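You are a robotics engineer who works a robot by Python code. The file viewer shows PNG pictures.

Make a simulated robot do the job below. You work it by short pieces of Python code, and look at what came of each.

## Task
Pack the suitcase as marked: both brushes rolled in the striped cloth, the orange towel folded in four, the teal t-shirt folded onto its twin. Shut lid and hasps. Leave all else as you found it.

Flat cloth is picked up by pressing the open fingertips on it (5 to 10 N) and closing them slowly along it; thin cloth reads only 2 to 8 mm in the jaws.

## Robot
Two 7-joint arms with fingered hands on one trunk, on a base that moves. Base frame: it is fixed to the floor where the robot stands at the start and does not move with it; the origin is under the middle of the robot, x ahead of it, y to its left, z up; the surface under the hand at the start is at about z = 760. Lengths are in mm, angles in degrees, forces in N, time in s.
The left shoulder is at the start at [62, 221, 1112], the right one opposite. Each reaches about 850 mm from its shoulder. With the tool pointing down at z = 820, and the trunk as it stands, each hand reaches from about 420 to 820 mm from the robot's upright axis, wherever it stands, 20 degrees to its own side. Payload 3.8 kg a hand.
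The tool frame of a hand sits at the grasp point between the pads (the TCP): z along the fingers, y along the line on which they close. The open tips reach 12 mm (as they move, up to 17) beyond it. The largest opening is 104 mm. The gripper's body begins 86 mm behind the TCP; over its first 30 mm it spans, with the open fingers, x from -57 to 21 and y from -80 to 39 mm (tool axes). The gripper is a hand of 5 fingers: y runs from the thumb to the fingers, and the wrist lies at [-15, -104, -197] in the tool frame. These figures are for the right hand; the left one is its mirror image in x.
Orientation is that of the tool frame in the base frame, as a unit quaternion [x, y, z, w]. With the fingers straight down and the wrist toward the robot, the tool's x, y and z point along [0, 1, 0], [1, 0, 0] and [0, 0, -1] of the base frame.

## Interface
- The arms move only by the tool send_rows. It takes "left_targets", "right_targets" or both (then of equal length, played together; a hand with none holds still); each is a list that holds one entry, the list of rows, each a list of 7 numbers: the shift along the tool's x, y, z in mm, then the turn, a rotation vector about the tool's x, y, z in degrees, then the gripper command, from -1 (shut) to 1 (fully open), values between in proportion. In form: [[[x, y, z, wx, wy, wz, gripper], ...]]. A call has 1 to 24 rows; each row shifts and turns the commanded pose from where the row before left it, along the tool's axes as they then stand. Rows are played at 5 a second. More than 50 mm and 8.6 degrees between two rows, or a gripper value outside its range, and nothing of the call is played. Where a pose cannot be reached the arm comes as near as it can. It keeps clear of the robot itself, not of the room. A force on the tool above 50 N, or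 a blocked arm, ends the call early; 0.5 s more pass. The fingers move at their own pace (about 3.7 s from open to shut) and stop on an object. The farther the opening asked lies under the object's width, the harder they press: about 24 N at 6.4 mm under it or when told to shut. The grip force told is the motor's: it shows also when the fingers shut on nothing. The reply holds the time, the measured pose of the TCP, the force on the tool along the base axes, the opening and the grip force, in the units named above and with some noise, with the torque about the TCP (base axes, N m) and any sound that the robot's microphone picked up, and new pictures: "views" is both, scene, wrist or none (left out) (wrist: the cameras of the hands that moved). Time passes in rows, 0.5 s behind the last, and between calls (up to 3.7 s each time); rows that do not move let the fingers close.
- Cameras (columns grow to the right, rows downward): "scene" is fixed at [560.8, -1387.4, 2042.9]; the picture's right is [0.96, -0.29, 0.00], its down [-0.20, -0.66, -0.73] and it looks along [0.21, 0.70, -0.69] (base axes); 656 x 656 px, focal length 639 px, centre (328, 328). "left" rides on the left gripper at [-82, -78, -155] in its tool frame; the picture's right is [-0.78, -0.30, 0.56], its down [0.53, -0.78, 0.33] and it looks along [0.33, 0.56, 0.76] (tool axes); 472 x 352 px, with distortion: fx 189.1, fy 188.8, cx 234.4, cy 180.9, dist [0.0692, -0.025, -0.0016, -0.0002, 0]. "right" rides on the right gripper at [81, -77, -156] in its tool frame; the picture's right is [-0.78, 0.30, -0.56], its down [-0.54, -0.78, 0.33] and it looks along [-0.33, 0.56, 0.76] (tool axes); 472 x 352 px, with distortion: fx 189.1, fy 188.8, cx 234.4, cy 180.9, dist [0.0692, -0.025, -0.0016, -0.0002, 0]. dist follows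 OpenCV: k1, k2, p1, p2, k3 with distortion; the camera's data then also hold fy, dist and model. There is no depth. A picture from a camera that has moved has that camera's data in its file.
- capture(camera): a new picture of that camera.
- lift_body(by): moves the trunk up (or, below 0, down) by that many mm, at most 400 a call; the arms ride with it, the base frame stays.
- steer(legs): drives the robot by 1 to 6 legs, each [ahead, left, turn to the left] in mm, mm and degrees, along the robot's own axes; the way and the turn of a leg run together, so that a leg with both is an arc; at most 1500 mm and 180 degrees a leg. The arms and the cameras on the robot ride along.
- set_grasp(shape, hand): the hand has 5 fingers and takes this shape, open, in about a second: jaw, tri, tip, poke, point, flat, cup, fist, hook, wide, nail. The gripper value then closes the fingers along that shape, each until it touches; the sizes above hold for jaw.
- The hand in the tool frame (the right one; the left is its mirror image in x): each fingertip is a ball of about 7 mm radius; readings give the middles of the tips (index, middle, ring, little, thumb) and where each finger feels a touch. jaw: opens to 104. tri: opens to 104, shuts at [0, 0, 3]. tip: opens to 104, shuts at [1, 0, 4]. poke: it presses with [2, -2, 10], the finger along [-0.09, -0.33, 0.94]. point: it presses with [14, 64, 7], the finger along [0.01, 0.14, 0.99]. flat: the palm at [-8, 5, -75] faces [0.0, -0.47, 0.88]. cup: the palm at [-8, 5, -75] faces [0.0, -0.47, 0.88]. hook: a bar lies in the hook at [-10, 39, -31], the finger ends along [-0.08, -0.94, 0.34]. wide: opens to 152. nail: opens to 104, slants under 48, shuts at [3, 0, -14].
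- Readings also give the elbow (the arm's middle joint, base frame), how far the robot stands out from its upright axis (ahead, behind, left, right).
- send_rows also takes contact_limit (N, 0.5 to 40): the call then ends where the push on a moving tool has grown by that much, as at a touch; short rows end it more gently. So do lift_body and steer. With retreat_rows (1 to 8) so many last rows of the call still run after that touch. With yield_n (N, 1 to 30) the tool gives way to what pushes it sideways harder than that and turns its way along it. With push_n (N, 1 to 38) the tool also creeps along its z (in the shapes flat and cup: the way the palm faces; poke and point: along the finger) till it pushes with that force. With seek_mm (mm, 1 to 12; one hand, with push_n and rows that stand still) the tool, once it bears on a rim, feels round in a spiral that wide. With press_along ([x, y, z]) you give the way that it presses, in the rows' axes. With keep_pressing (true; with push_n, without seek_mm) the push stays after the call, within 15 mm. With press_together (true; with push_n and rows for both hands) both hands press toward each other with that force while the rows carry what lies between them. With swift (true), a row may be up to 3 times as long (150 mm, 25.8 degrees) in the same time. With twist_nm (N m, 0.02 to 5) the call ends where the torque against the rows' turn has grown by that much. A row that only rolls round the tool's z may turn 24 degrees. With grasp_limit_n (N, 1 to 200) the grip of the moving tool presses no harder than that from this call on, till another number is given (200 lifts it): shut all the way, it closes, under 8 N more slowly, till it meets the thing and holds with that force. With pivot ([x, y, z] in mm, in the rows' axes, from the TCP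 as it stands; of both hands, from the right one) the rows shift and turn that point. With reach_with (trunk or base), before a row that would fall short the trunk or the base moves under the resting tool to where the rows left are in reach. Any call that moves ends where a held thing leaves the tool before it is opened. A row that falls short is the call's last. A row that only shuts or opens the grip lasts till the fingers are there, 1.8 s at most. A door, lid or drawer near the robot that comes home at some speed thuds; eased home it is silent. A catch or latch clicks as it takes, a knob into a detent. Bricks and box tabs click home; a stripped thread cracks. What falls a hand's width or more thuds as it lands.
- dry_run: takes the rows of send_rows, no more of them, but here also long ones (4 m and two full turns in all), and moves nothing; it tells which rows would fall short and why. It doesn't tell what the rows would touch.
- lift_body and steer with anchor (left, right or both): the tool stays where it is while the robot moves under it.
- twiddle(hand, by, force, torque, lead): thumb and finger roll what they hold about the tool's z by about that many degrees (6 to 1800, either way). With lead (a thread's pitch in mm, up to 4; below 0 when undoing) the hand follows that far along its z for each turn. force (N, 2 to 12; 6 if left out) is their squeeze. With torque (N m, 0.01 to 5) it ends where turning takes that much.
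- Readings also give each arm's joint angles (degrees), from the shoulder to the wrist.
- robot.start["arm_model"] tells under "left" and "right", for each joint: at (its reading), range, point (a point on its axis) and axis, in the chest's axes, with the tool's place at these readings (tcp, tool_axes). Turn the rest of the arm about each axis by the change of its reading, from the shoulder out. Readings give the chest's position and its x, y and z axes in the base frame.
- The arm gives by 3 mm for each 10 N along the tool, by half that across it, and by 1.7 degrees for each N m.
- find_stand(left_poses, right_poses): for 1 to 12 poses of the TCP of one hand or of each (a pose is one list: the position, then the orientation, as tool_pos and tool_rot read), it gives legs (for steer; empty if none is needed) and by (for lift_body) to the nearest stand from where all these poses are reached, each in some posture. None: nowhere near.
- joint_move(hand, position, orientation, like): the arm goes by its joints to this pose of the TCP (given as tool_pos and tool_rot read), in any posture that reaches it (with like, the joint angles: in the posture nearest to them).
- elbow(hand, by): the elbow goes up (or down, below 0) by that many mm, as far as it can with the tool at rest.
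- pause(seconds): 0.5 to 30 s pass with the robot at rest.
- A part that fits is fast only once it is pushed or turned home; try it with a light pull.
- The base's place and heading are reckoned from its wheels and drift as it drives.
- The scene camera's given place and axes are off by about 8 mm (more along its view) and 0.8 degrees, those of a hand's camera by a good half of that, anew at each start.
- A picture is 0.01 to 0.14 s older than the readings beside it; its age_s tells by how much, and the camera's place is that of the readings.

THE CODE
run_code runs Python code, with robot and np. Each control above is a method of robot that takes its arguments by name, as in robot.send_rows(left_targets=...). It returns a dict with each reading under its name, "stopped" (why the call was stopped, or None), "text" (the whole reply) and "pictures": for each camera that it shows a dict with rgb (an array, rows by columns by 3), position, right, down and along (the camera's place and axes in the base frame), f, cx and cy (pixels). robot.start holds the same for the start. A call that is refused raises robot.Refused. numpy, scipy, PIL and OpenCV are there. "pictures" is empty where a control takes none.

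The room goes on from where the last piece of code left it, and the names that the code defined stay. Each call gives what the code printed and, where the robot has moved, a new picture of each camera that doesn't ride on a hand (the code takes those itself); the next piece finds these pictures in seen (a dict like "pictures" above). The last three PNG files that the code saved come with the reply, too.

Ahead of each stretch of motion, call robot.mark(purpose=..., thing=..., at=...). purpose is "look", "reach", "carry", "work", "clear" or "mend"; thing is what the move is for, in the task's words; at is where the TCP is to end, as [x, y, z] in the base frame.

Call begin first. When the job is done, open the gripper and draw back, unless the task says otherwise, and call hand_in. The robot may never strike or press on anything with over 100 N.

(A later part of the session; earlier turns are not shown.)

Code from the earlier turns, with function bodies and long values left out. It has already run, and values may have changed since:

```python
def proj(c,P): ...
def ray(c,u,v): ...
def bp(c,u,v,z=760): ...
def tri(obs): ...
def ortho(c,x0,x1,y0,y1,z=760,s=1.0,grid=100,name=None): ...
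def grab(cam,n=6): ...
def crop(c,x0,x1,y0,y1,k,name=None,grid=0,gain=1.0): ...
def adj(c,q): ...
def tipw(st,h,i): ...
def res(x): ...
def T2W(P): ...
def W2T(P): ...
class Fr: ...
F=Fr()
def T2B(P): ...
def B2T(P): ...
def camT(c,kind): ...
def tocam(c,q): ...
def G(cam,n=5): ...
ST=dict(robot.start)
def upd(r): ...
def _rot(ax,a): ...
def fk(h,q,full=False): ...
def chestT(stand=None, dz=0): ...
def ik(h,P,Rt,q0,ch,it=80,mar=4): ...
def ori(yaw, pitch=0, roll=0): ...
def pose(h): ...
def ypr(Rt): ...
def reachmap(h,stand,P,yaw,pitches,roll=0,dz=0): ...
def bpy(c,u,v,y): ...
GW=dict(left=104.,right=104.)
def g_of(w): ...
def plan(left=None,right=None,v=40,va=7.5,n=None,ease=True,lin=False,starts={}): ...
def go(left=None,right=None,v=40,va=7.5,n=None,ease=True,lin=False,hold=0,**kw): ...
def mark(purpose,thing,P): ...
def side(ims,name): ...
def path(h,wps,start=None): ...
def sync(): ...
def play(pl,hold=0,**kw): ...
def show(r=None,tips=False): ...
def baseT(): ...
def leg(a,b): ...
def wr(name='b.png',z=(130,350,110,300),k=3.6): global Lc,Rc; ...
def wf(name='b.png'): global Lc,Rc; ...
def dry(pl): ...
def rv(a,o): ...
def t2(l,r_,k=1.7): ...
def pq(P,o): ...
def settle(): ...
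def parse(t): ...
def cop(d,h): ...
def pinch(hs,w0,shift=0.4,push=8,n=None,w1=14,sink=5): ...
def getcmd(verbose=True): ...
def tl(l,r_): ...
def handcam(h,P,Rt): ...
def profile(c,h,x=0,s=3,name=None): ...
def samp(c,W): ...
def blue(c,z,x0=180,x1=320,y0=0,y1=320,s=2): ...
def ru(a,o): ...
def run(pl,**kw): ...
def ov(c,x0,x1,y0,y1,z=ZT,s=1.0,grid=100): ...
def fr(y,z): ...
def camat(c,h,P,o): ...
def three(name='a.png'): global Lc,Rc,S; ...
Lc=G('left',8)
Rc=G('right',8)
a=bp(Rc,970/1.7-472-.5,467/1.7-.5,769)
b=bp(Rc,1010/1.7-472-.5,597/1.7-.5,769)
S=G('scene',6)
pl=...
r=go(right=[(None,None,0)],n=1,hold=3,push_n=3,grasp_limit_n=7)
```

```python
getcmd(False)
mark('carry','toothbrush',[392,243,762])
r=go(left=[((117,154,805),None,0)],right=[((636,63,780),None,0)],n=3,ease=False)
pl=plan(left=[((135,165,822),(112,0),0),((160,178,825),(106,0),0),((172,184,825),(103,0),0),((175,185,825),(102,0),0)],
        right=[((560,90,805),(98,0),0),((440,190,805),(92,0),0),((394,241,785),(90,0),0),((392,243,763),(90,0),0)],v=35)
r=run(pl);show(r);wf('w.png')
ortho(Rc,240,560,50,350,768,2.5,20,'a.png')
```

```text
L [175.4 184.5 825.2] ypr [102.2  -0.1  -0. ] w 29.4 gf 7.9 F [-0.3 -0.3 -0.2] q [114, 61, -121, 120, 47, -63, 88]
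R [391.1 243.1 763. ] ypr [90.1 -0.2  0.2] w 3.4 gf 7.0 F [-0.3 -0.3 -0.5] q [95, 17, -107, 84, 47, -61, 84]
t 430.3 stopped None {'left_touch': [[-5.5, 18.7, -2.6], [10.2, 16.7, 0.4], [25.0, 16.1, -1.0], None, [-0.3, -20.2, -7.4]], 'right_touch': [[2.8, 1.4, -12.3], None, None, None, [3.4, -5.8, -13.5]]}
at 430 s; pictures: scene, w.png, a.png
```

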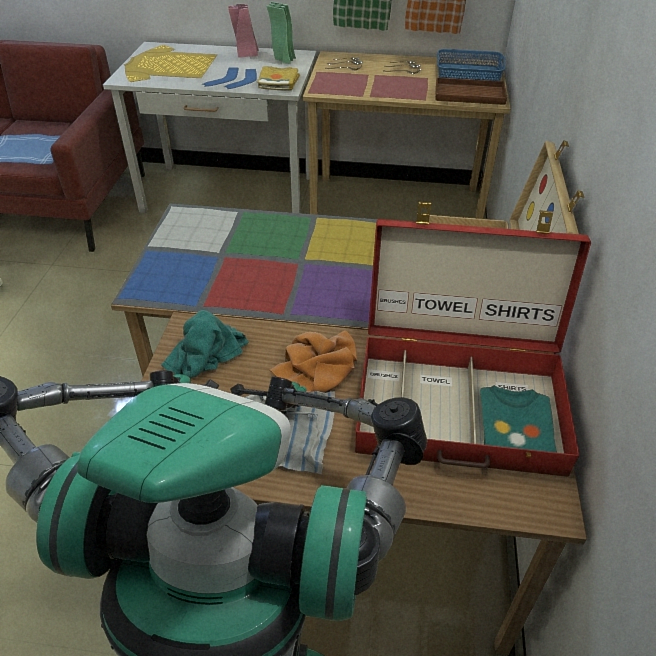

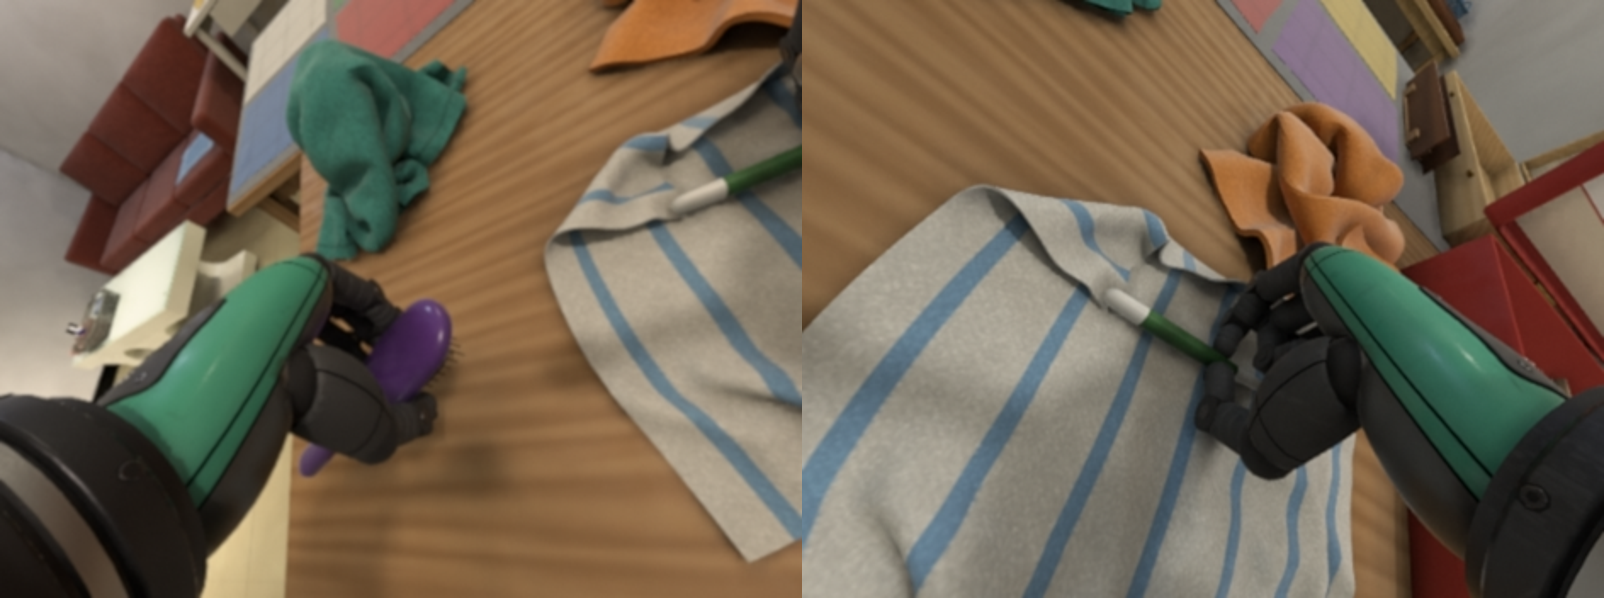

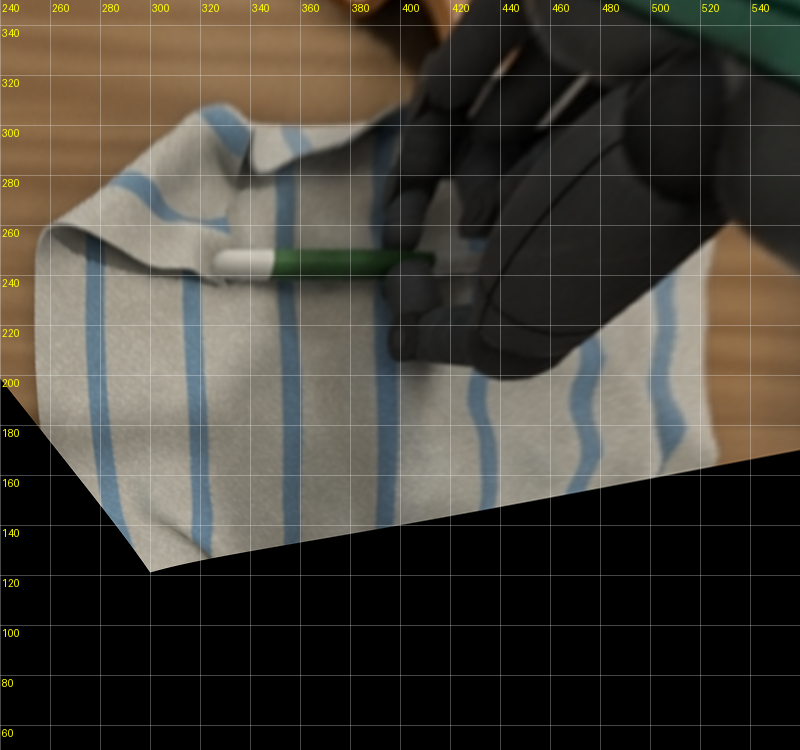

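```python
r=go(right=[((393,235,762),None,0)],n=1)
r=go(right=[(None,None,20)],n=1,hold=1)
mark('carry','hairbrush',[418,200,786])
pl=plan(right=[((394,235,790),(90,0),22),((470,230,835),(105,0),30),((570,220,880),(130,3),40),((590,215,890),(135,5),40)],
        left=[((180,186,825),(102,0),0),((230,192,822),(97,0),0),((340,198,815),(91,0),0),((415,200,803),(90,0),0)],v=35)
r=run(pl);show(r);wf('w.png')
side([ortho(Lc,240,560,50,350,768,2.5,20),ortho(Rc,240,560,50,350,768,2.5,20)],'a.png')
```

```text
L [415.2 199.7 802.8] ypr [90.1 -0.   0. ] w 29.4 gf 8.5 F [-0.2 -0.2  0. ] q [105, 20, -112, 99, 51, -67, 96]
R [589.5 215.2 890.9] ypr [135.1   5.   -0.1] w 39.7 gf 0.1 F [-0.3 -0.9 -1.1] q [106, 61, -102, 101, 99, -41, -12]
t 435.3 stopped None {'left_touch': [[-5.7, 19.2, -3.1], [11.0, 15.5, 0.9], [27.1, 17.1, -1.1], None, [-0.5, -19.5, -7.5]]}
at 435 s; pictures: scene, w.png, a.png
```

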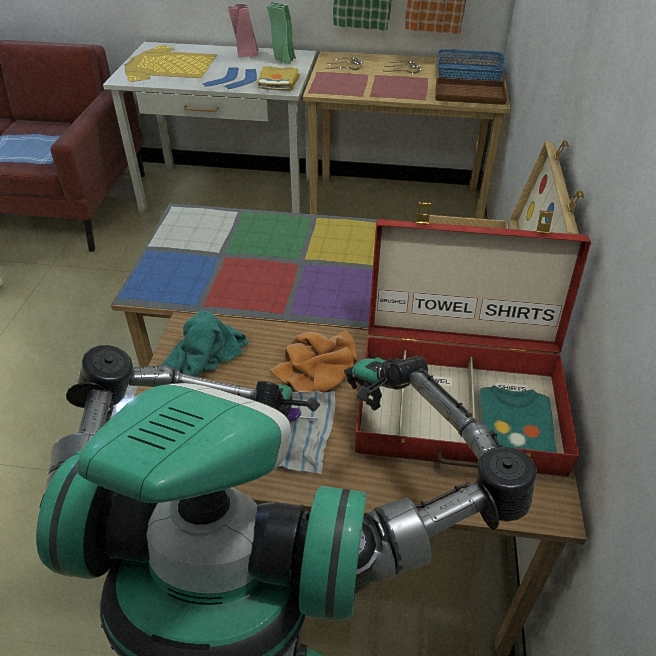

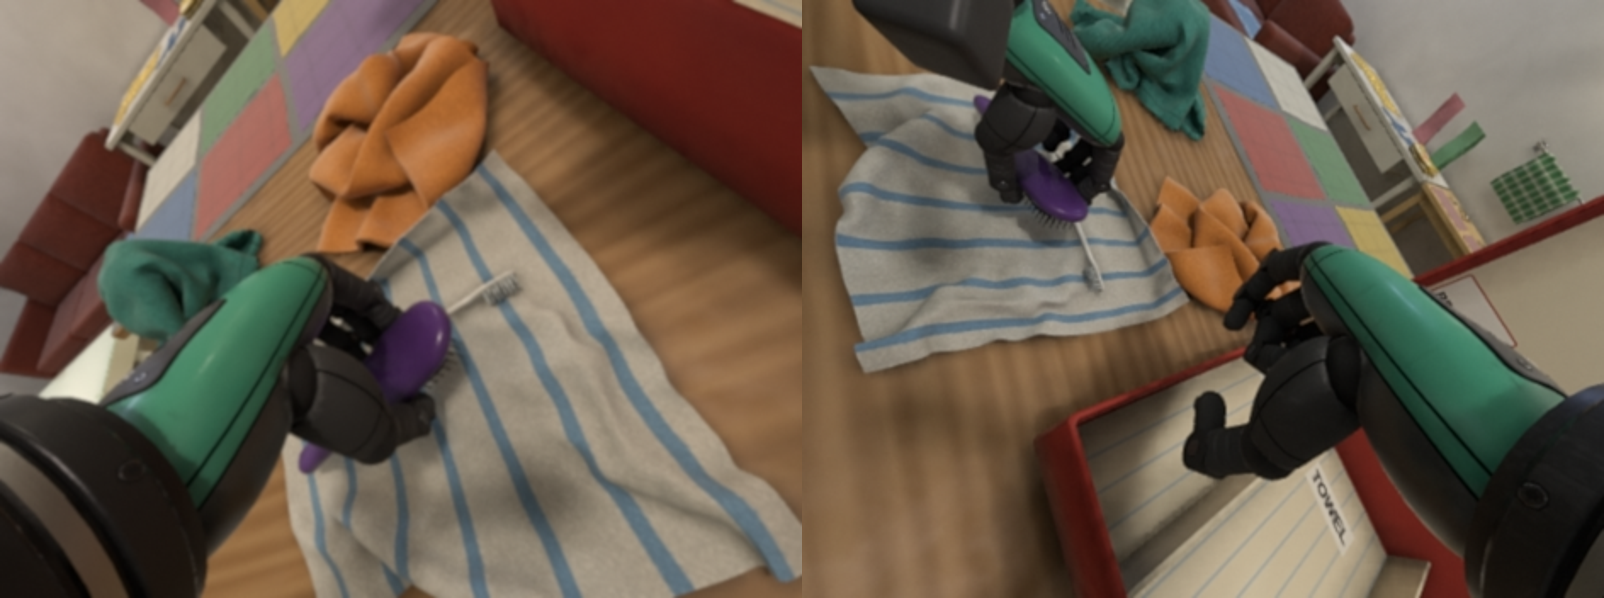

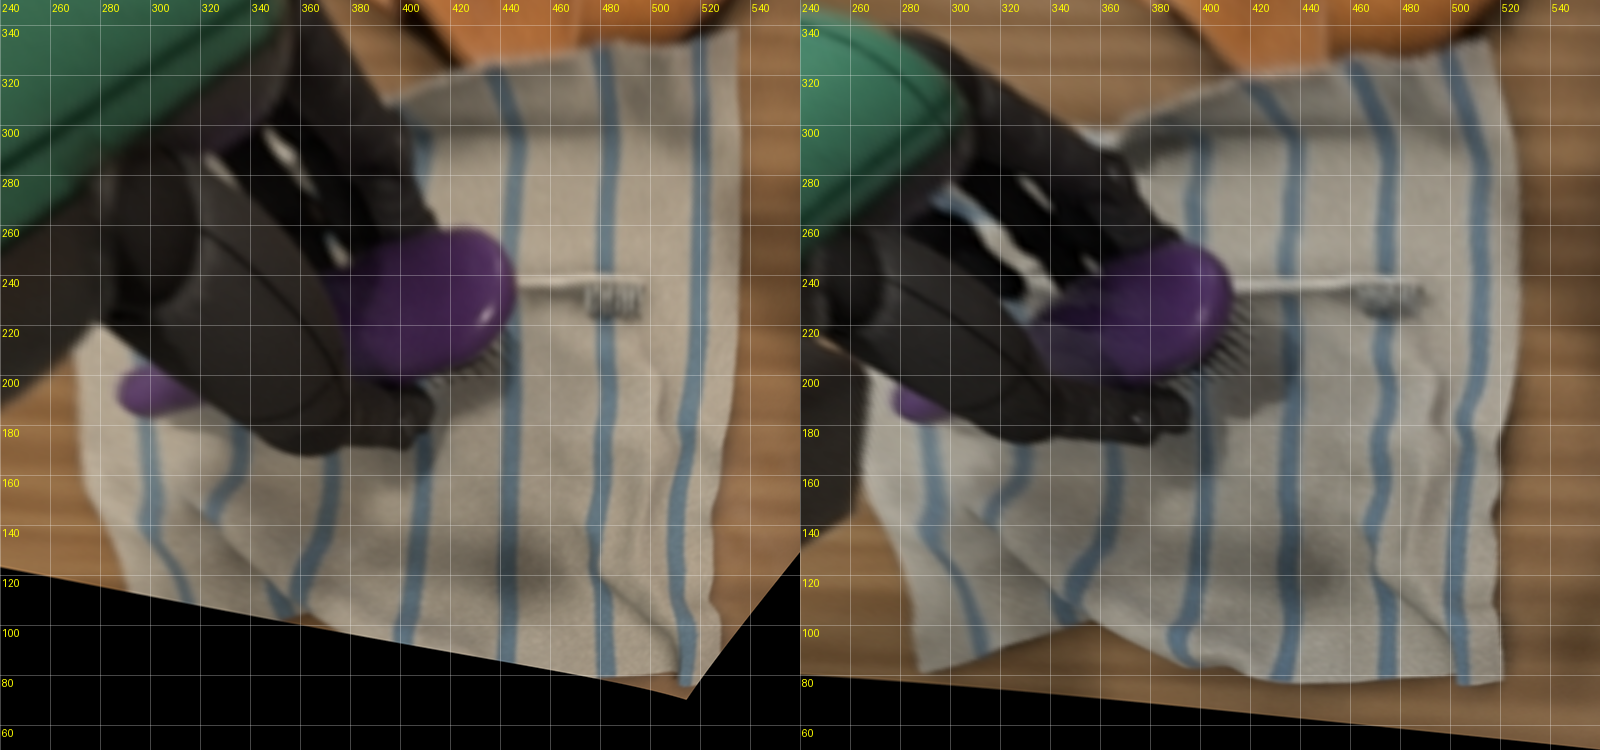

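```python
print(t2((450,330),(1086,216)),t2((306,466),(979,101)))
mark('carry','hairbrush',[437,201,785])
r=go(left=[((434,201,803),None,0),((437,201,785),None,0)],v=12,hold=1)
print(F.R.inv().apply(ST['left_contact_force']))
r=go(left=[(None,None,56)],n=1,hold=1)
mark('clear','hairbrush',[320,270,860])
r=run(plan(left=[((436,201,825),(90,0),58),((310,262,855),(55,3),44)],v=35),grasp_limit_n=200)
r=upd(robot.set_grasp(shape='jaw',hand='right'));GW['right']=104
show(r);wf('w.png')
side([ortho(Lc,240,560,50,350,768,2.5,20),ortho(Rc,240,560,50,350,768,2.5,20)],'a.png')
```

```text
(array([467. , 189.8, 851.9]), [7.959477855611077, 7.959477855611014]) (array([402.9, 152.7, 869.8]), [2.3231991580150253, 2.3231991580148077])
[-0.1 -0.2  0.2]
L [309.9 262.5 855.3] ypr [55.2  3.3  0.2] w 44.6 gf 0.1 F [-0.1 -0.3  0.3] q [111, 43, -114, 96, 76, -35, 31]
R [589.7 215.5 890.5] ypr [135.1   5.    0. ] w 93.9 gf 0.0 F [-0.2 -0.6 -0.4] q [106, 61, -102, 101, 99, -41, -12]
t 441.0 stopped None {}
at 441 s; pictures: scene, w.png, a.png
```

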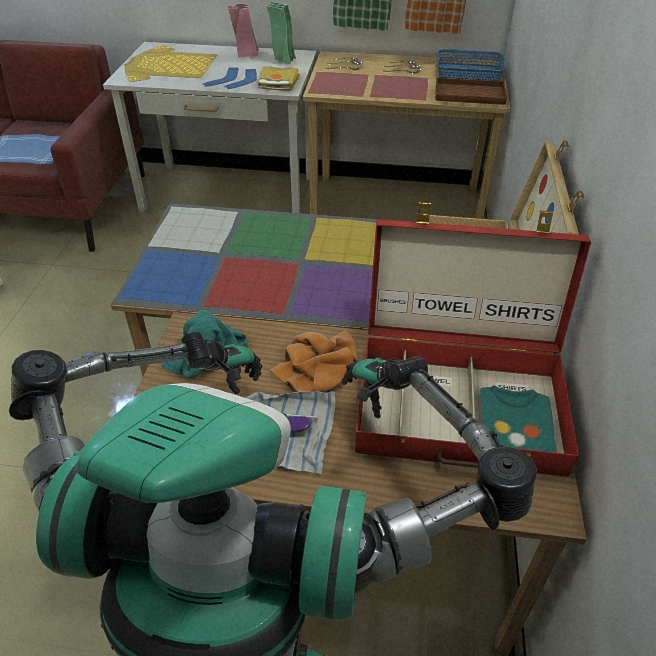

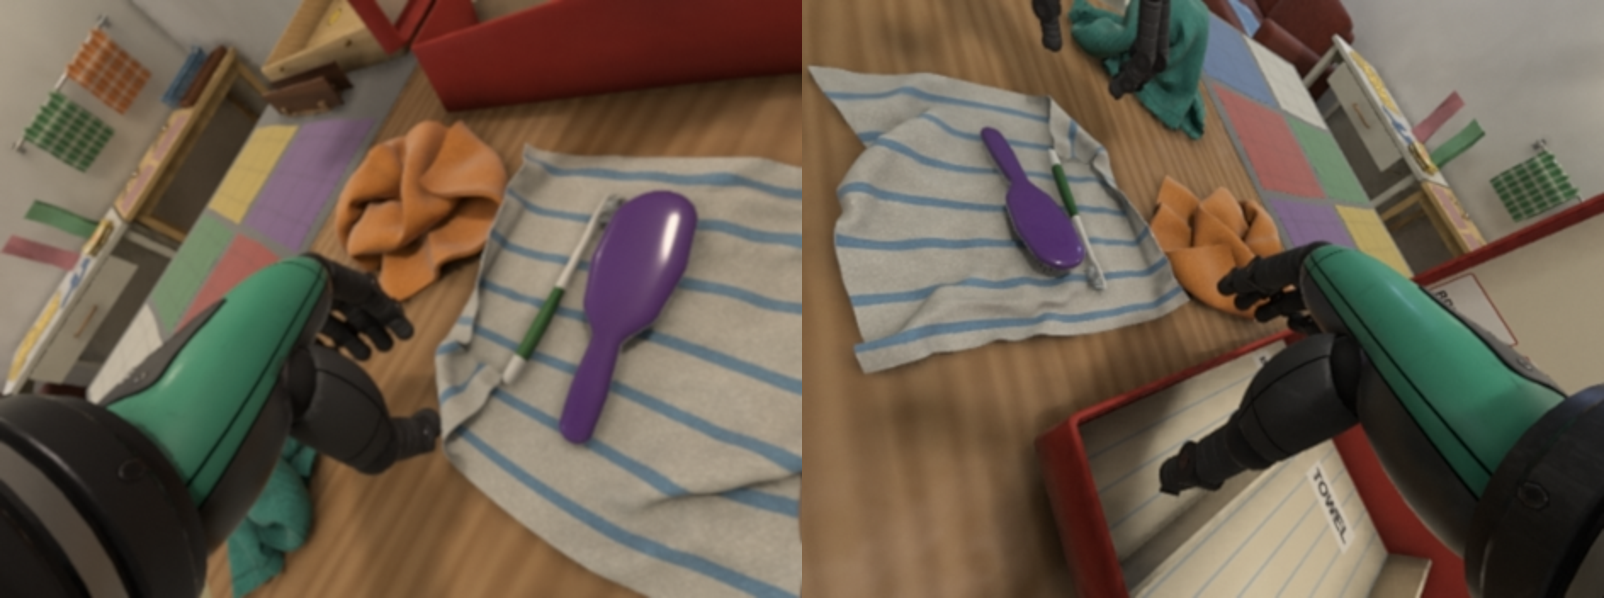

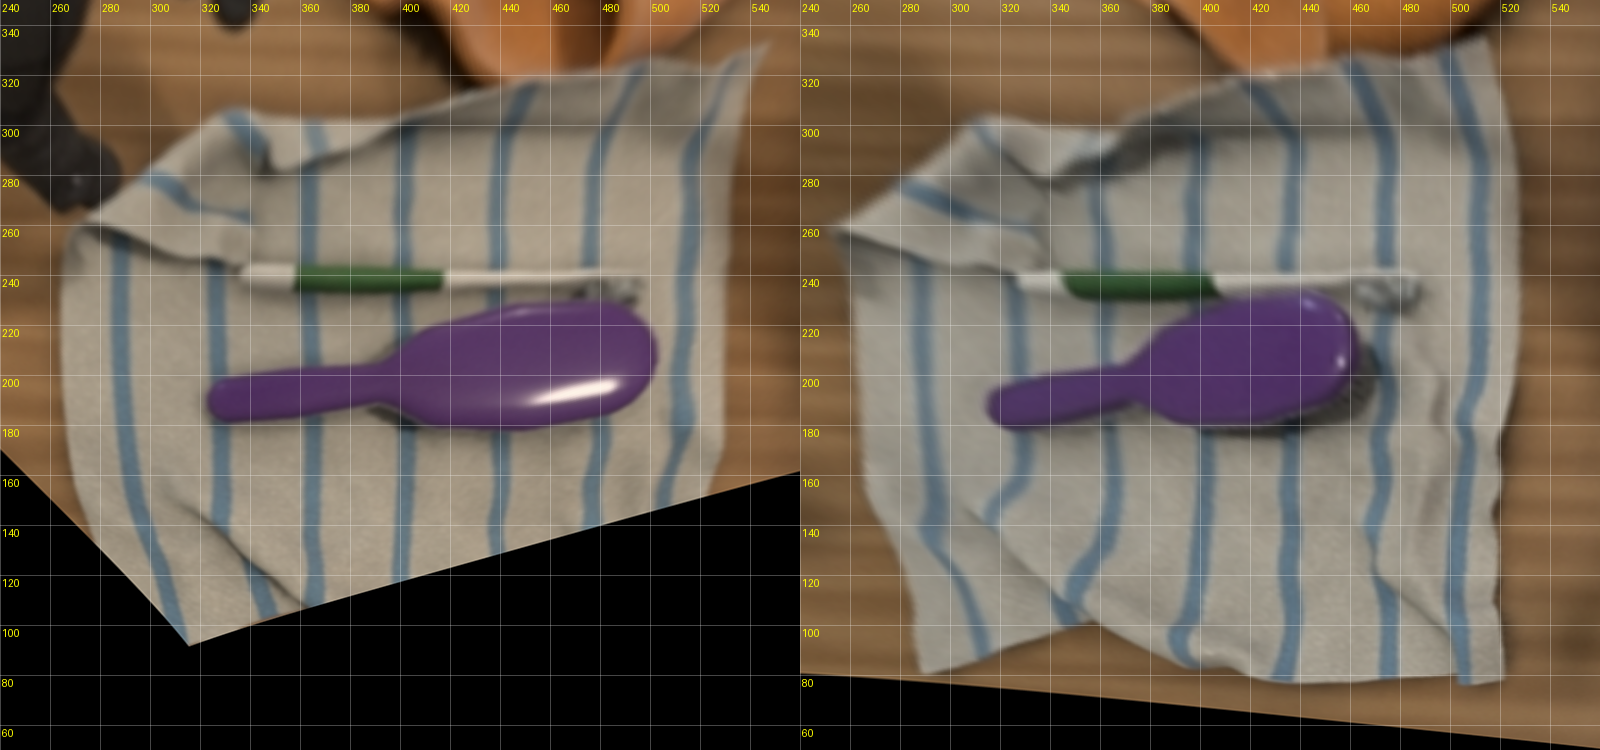

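```python
Lc=G('left',6);Rc=G('right',6);S=G('scene',8)
side([crop(Lc,220,340,60,200,5.5,grid=20,gain=1.2),crop(Rc,180,280,90,200,6,grid=20,gain=1.3),crop(S,275,350,360,430,7,grid=20,gain=1.2)],'a.png')
print(tri([(Lc,527/1.7-.5,143/1.7-.5),(Rc,(1187-802)/1.7-.5,298/1.7-.5)]))
```

```text
(array([520.1, 307.4, 797.3]), [1.1328355740043672, 1.1328355740044653])
at 441 s; pictures: a.png
```

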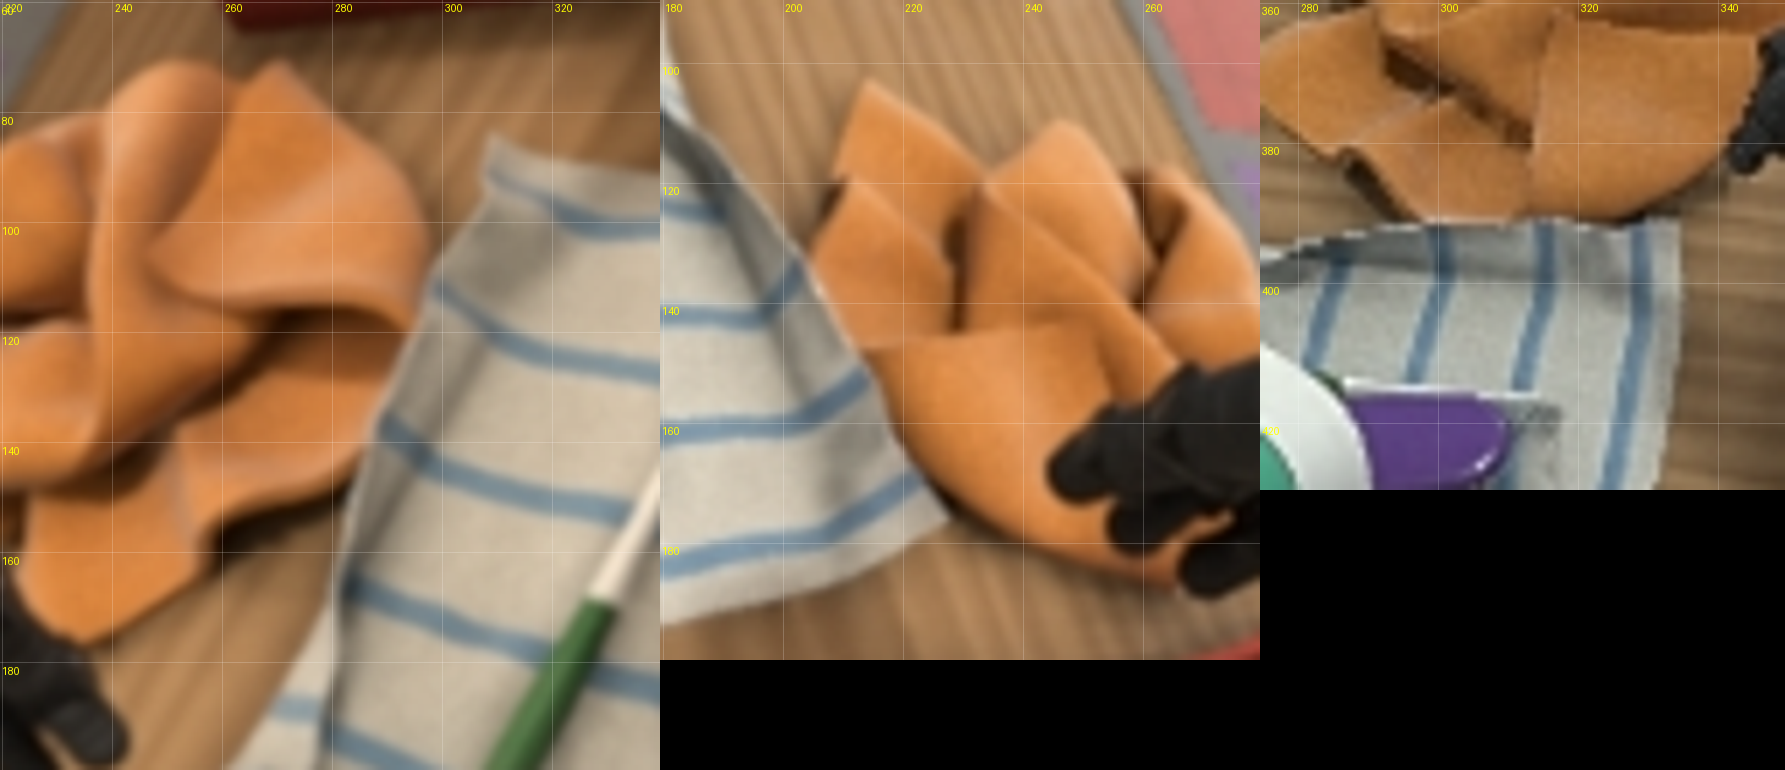

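```python
mark('reach','striped cloth',[490,300,782])
pl=plan(left=[((322,278,835),(55,2),44),((332,288,812),(55,1),44),((334,290,803),(55,1),44)],right=[((540,262,870),(122,3),22),((495,296,835),(112,1),22),((490,300,815),(112,1),22)],v=18,va=6)
r=run(pl,hold=3,grasp_limit_n=200);show(r);wf('w.png')
for h,c in(('left',Lc),('right',Rc)):
    P,Rt=pose(h);tp=P+Rt.apply(ST[h+'_fingertips']);print(h,tp.round(0).tolist())
```

```text
L [333.8 289.7 802.7] ypr [55.   1.1  0.2] w 44.6 gf 0.1 F [-0.2 -0.3  0.2] q [105, 33, -115, 83, 79, -32, 27]
R [489.1 300.5 815.5] ypr [111.9   1.1   0.1] w 21.7 gf 0.0 F [-0.3 -0.8 -0.2] q [102, 31, -110, 80, 72, -38, 38]
t 443.9 stopped None {'left_mean force': [-0.31, -0.03, 0.23], 'right_mean force': [-0.35, -0.42, -0.53]}
left [[355.0, 310.0, 800.0], [341.0, 320.0, 800.0], [329.0, 329.0, 803.0], [318.0, 340.0, 816.0], [317.0, 265.0, 799.0]]
right [[477.0, 315.0, 811.0], [492.0, 322.0, 812.0], [507.0, 328.0, 816.0], [520.0, 336.0, 828.0], [495.0, 283.0, 812.0]]
at 444 s; pictures: scene, w.png
```

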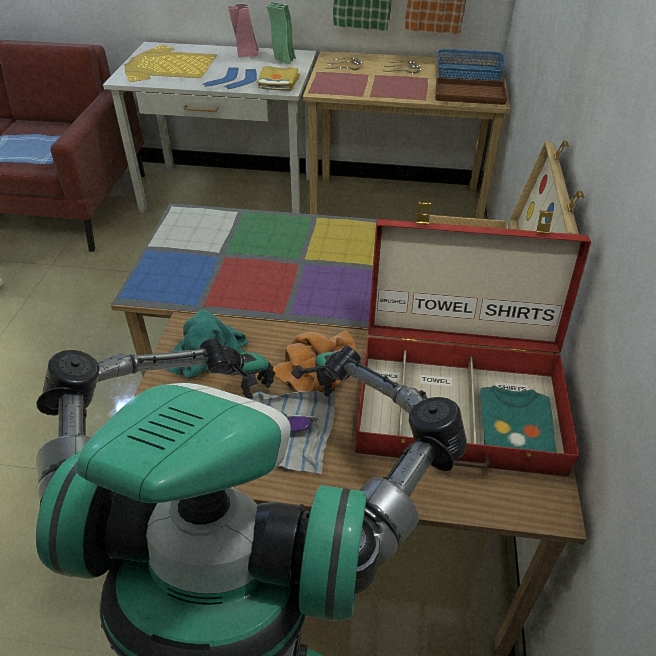

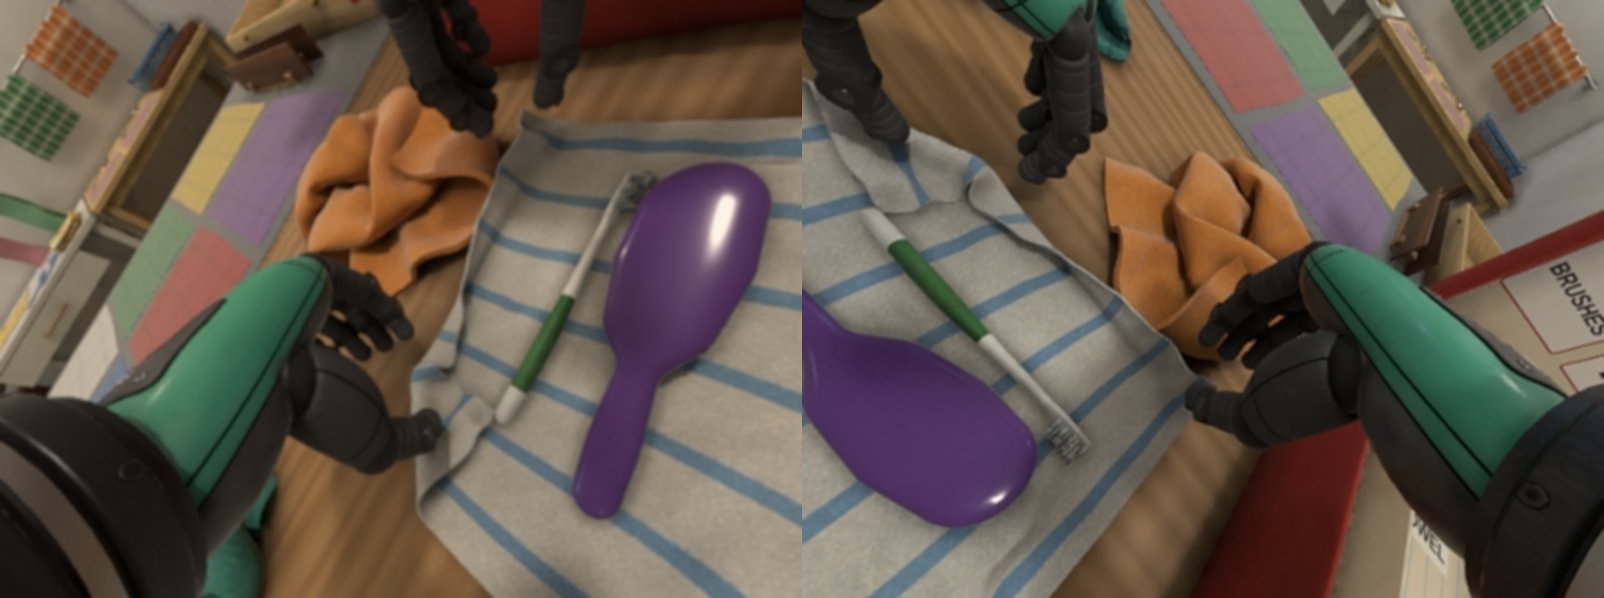

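```python
r=go(left=[((336,293,790),None,44),((336,293,777.5),None,44)],right=[((488,303,797),None,22),((488,301,782),None,22)],v=9,ease=False,hold=1)
show(r);wf('w0.png')
r=go(left=[((336,293,776.5),None,10)],right=[((488,299,781),None,8)],n=7,ease=False)
r=go(left=[(None,None,0)],right=[(None,None,0)],n=1,hold=2);show(r,True);wf('w.png')
```

```text
L [336.1 292.4 777.6] ypr [55.1  1.   0.2] w 44.6 gf 0.0 F [-0.4 -0.3  0.2] q [102, 31, -115, 80, 78, -30, 28]
R [487.5 301.4 782.5] ypr [111.9   1.1   0.3] w 21.7 gf 0.1 F [-0.2 -0.5 -0.1] q [99, 29, -110, 77, 69, -36, 39]
t 445.4 stopped None {}
L [336.2 292.8 777.2] ypr [55.1  1.   0.2] w 2.8 gf 23.7 F [-0.3 -0.3  0.6] q [102, 31, -115, 80, 78, -30, 27]
   tips [[-6.3, 9.7, 4.2], [11.0, 7.2, 3.0], [28.2, 3.8, -0.6], [42.4, 5.5, -12.7], [0.4, -3.4, 0.4]]
R [486.9 298.8 782.4] ypr [111.9   1.1   0.3] w 0.0 gf 24.1 F [-0.3 -0.5 -0.3] q [99, 30, -110, 78, 68, -36, 40]
   tips [[9.6, 8.0, 3.7], [-11.2, 4.0, 2.7], [-26.7, 1.6, -0.1], [-43.8, 4.4, -12.9], [1.9, -0.2, 0.2]]
t 449.6 stopped None {'left_mean force': [-0.3, -0.23, 0.47], 'right_mean force': [-0.5, -0.48, -0.34]}
at 450 s; pictures: scene, w0.png, w.png
```

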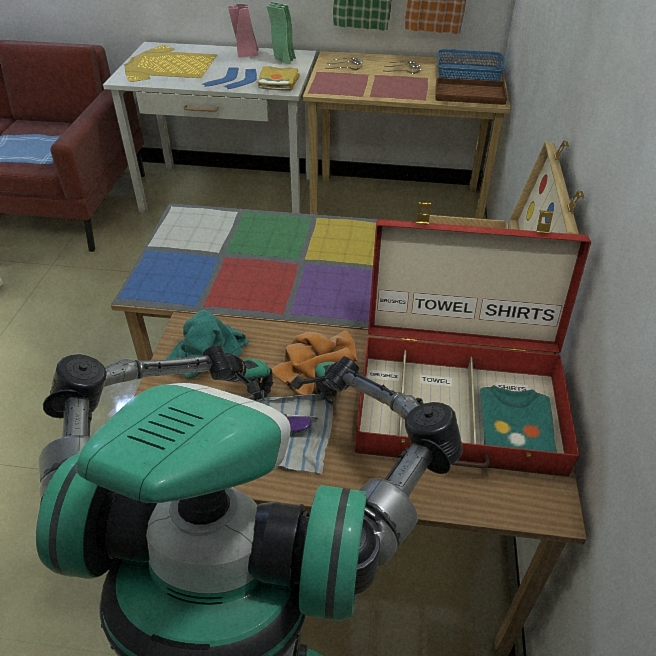

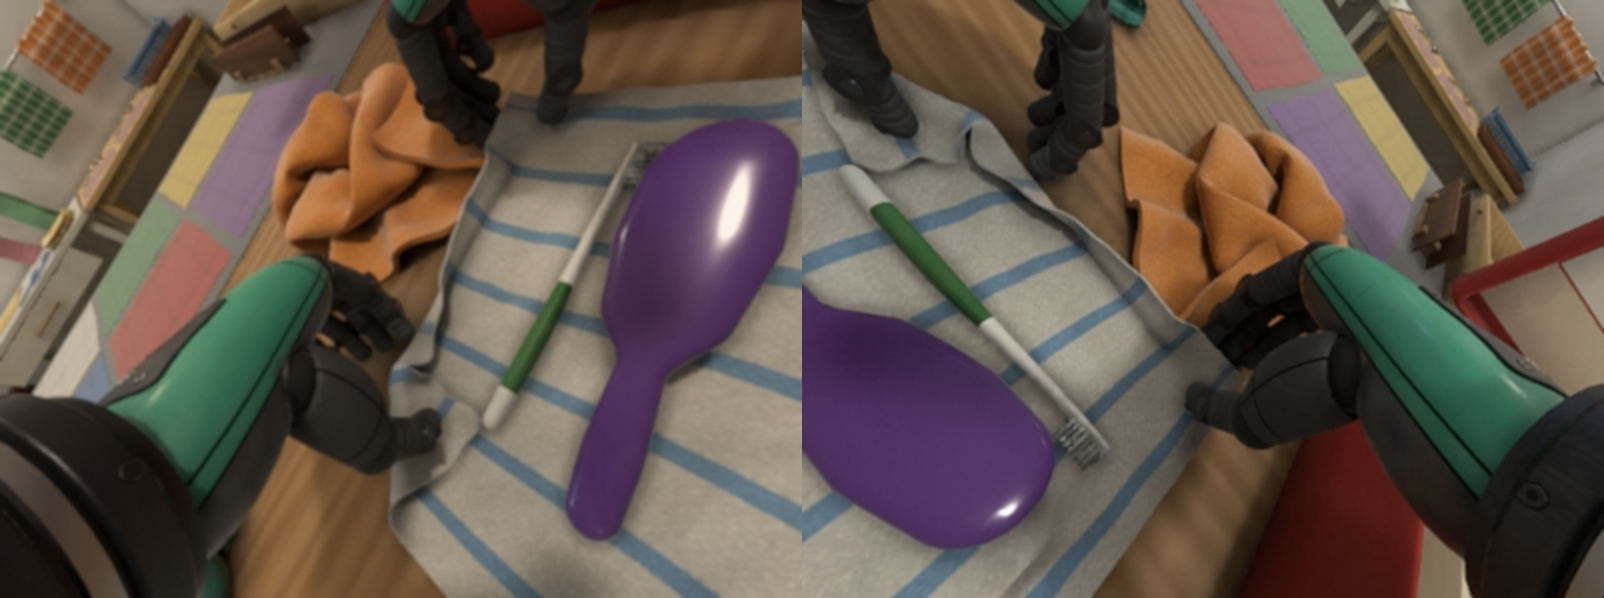

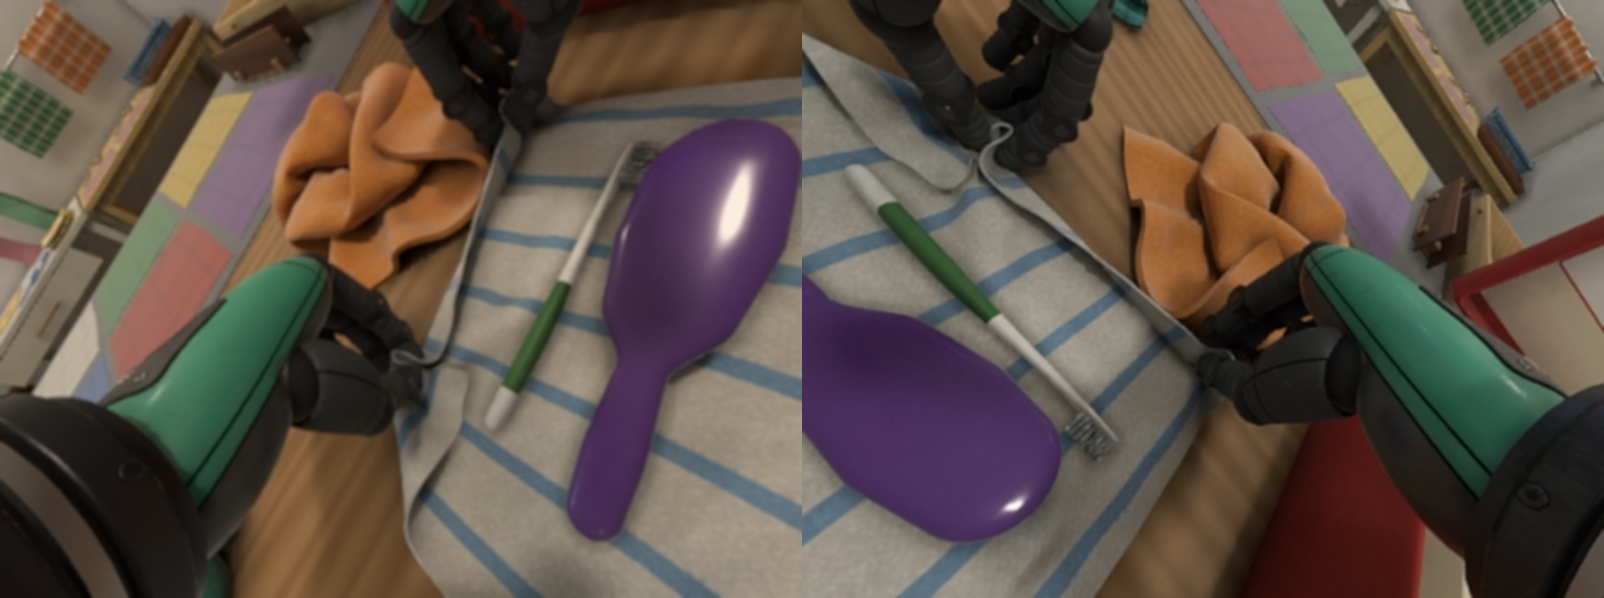

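```python
mark('work','striped cloth',[487,198,813])
pl=plan(left=[((336,278,800),(55,0),0),((336,242,813),(55,0),0),((336,205,799),(55,0),0)],right=[((487,280,810),(112,0),0),((487,242,826),(112,0),0),((487,202,815),(112,0),0)],v=14)
r=run(pl,hold=1);show(r);wf('w.png')
```

```text
L [336.2 205.2 799.5] ypr [55.1 -0.   0. ] w 2.8 gf 23.8 F [-0.1 -0.   0.2] q [107, 41, -117, 104, 60, -37, 47]
R [486.2 201.9 815.6] ypr [111.8   0.   -0.1] w 0.0 gf 23.8 F [-0.4 -0.4 -0.6] q [106, 42, -112, 106, 56, -46, 57]
t 452.6 stopped None {}
at 453 s; pictures: scene, w.png
```

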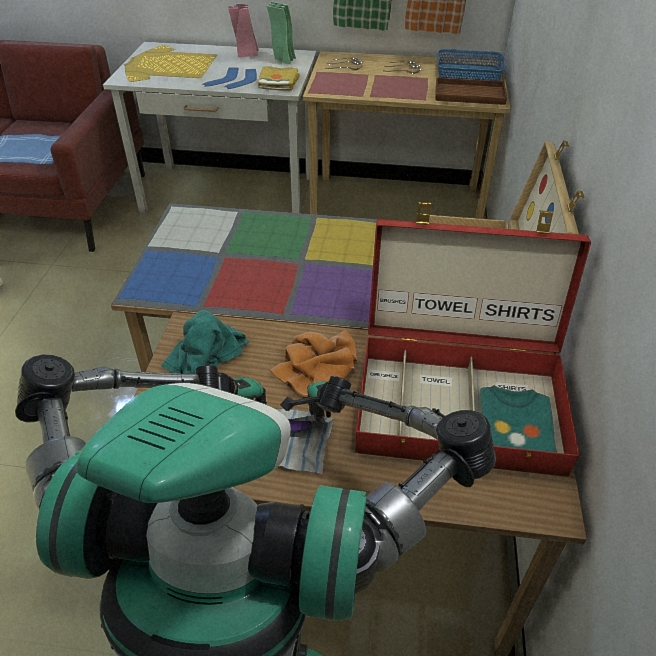

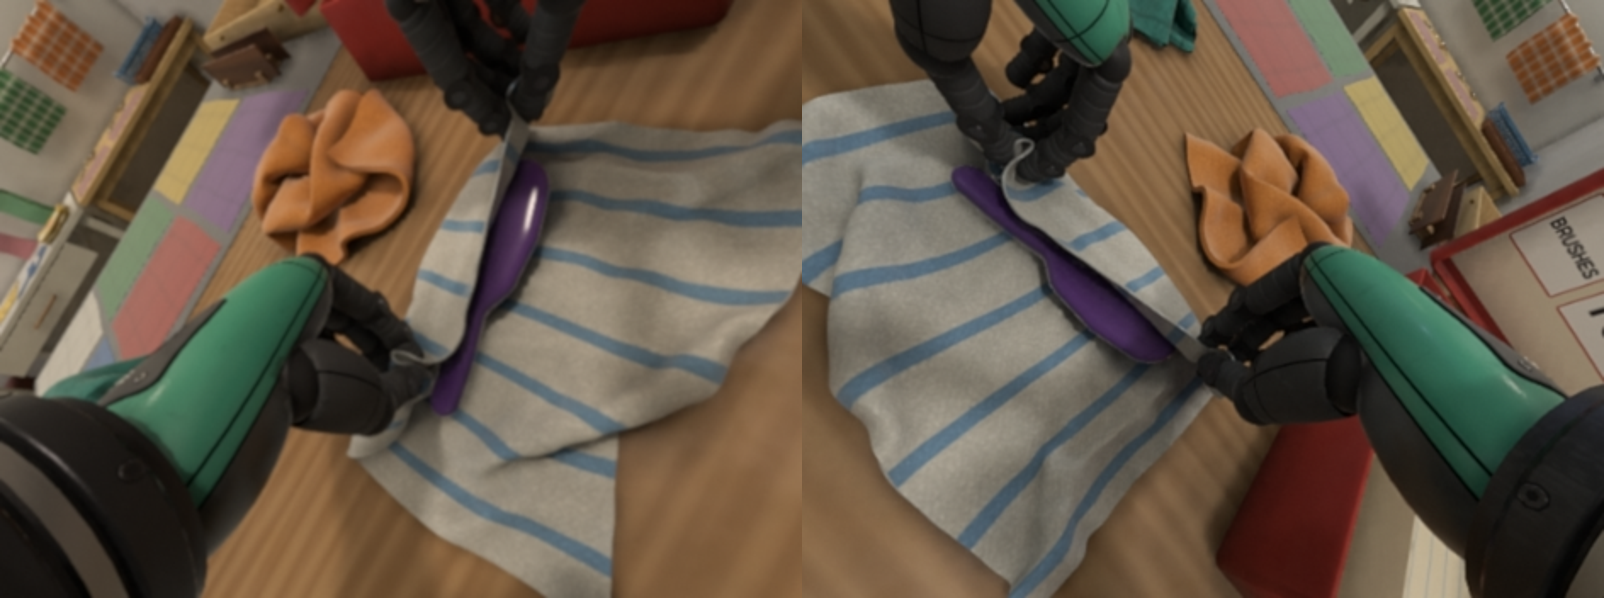

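```python
r=go(left=[((336,188,795),None,0)],right=[((487,187,811),None,0)],n=2,ease=False)
r=go(left=[((336,186,795),None,16)],right=[((487,185,811),None,16)],n=1,hold=1)
mark('reach','striped cloth',[500,100,778])
pl=plan(left=[((332,160,795),(55,0),20),((320,130,825),(50,0),40),((300,110,840),(45,1),56)],right=[((490,158,808),(112,0),20),((500,128,830),(120,0),40),((512,105,840),(130,1),56)],v=16,va=6)
r=run(pl);show(r);wf('w.png')
side([ortho(Lc,240,560,20,320,766,2.5,20),ortho(Rc,240,560,20,320,766,2.5,20)],'a.png')
```

```text
L [300.4 109.9 841.4] ypr [45.   1.2  0.1] w 54.6 gf 0.1 F [-0.2 -0.8  0.1] q [116, 60, -121, 127, 62, -38, 37]
R [511.4 104.7 841.5] ypr [130.2   1.2  -0. ] w 54.9 gf 0.0 F [-0.6 -0.2 -0.3] q [112, 60, -117, 126, 62, -40, 36]
t 456.8 stopped None {}
at 457 s; pictures: scene, w.png, a.png
```

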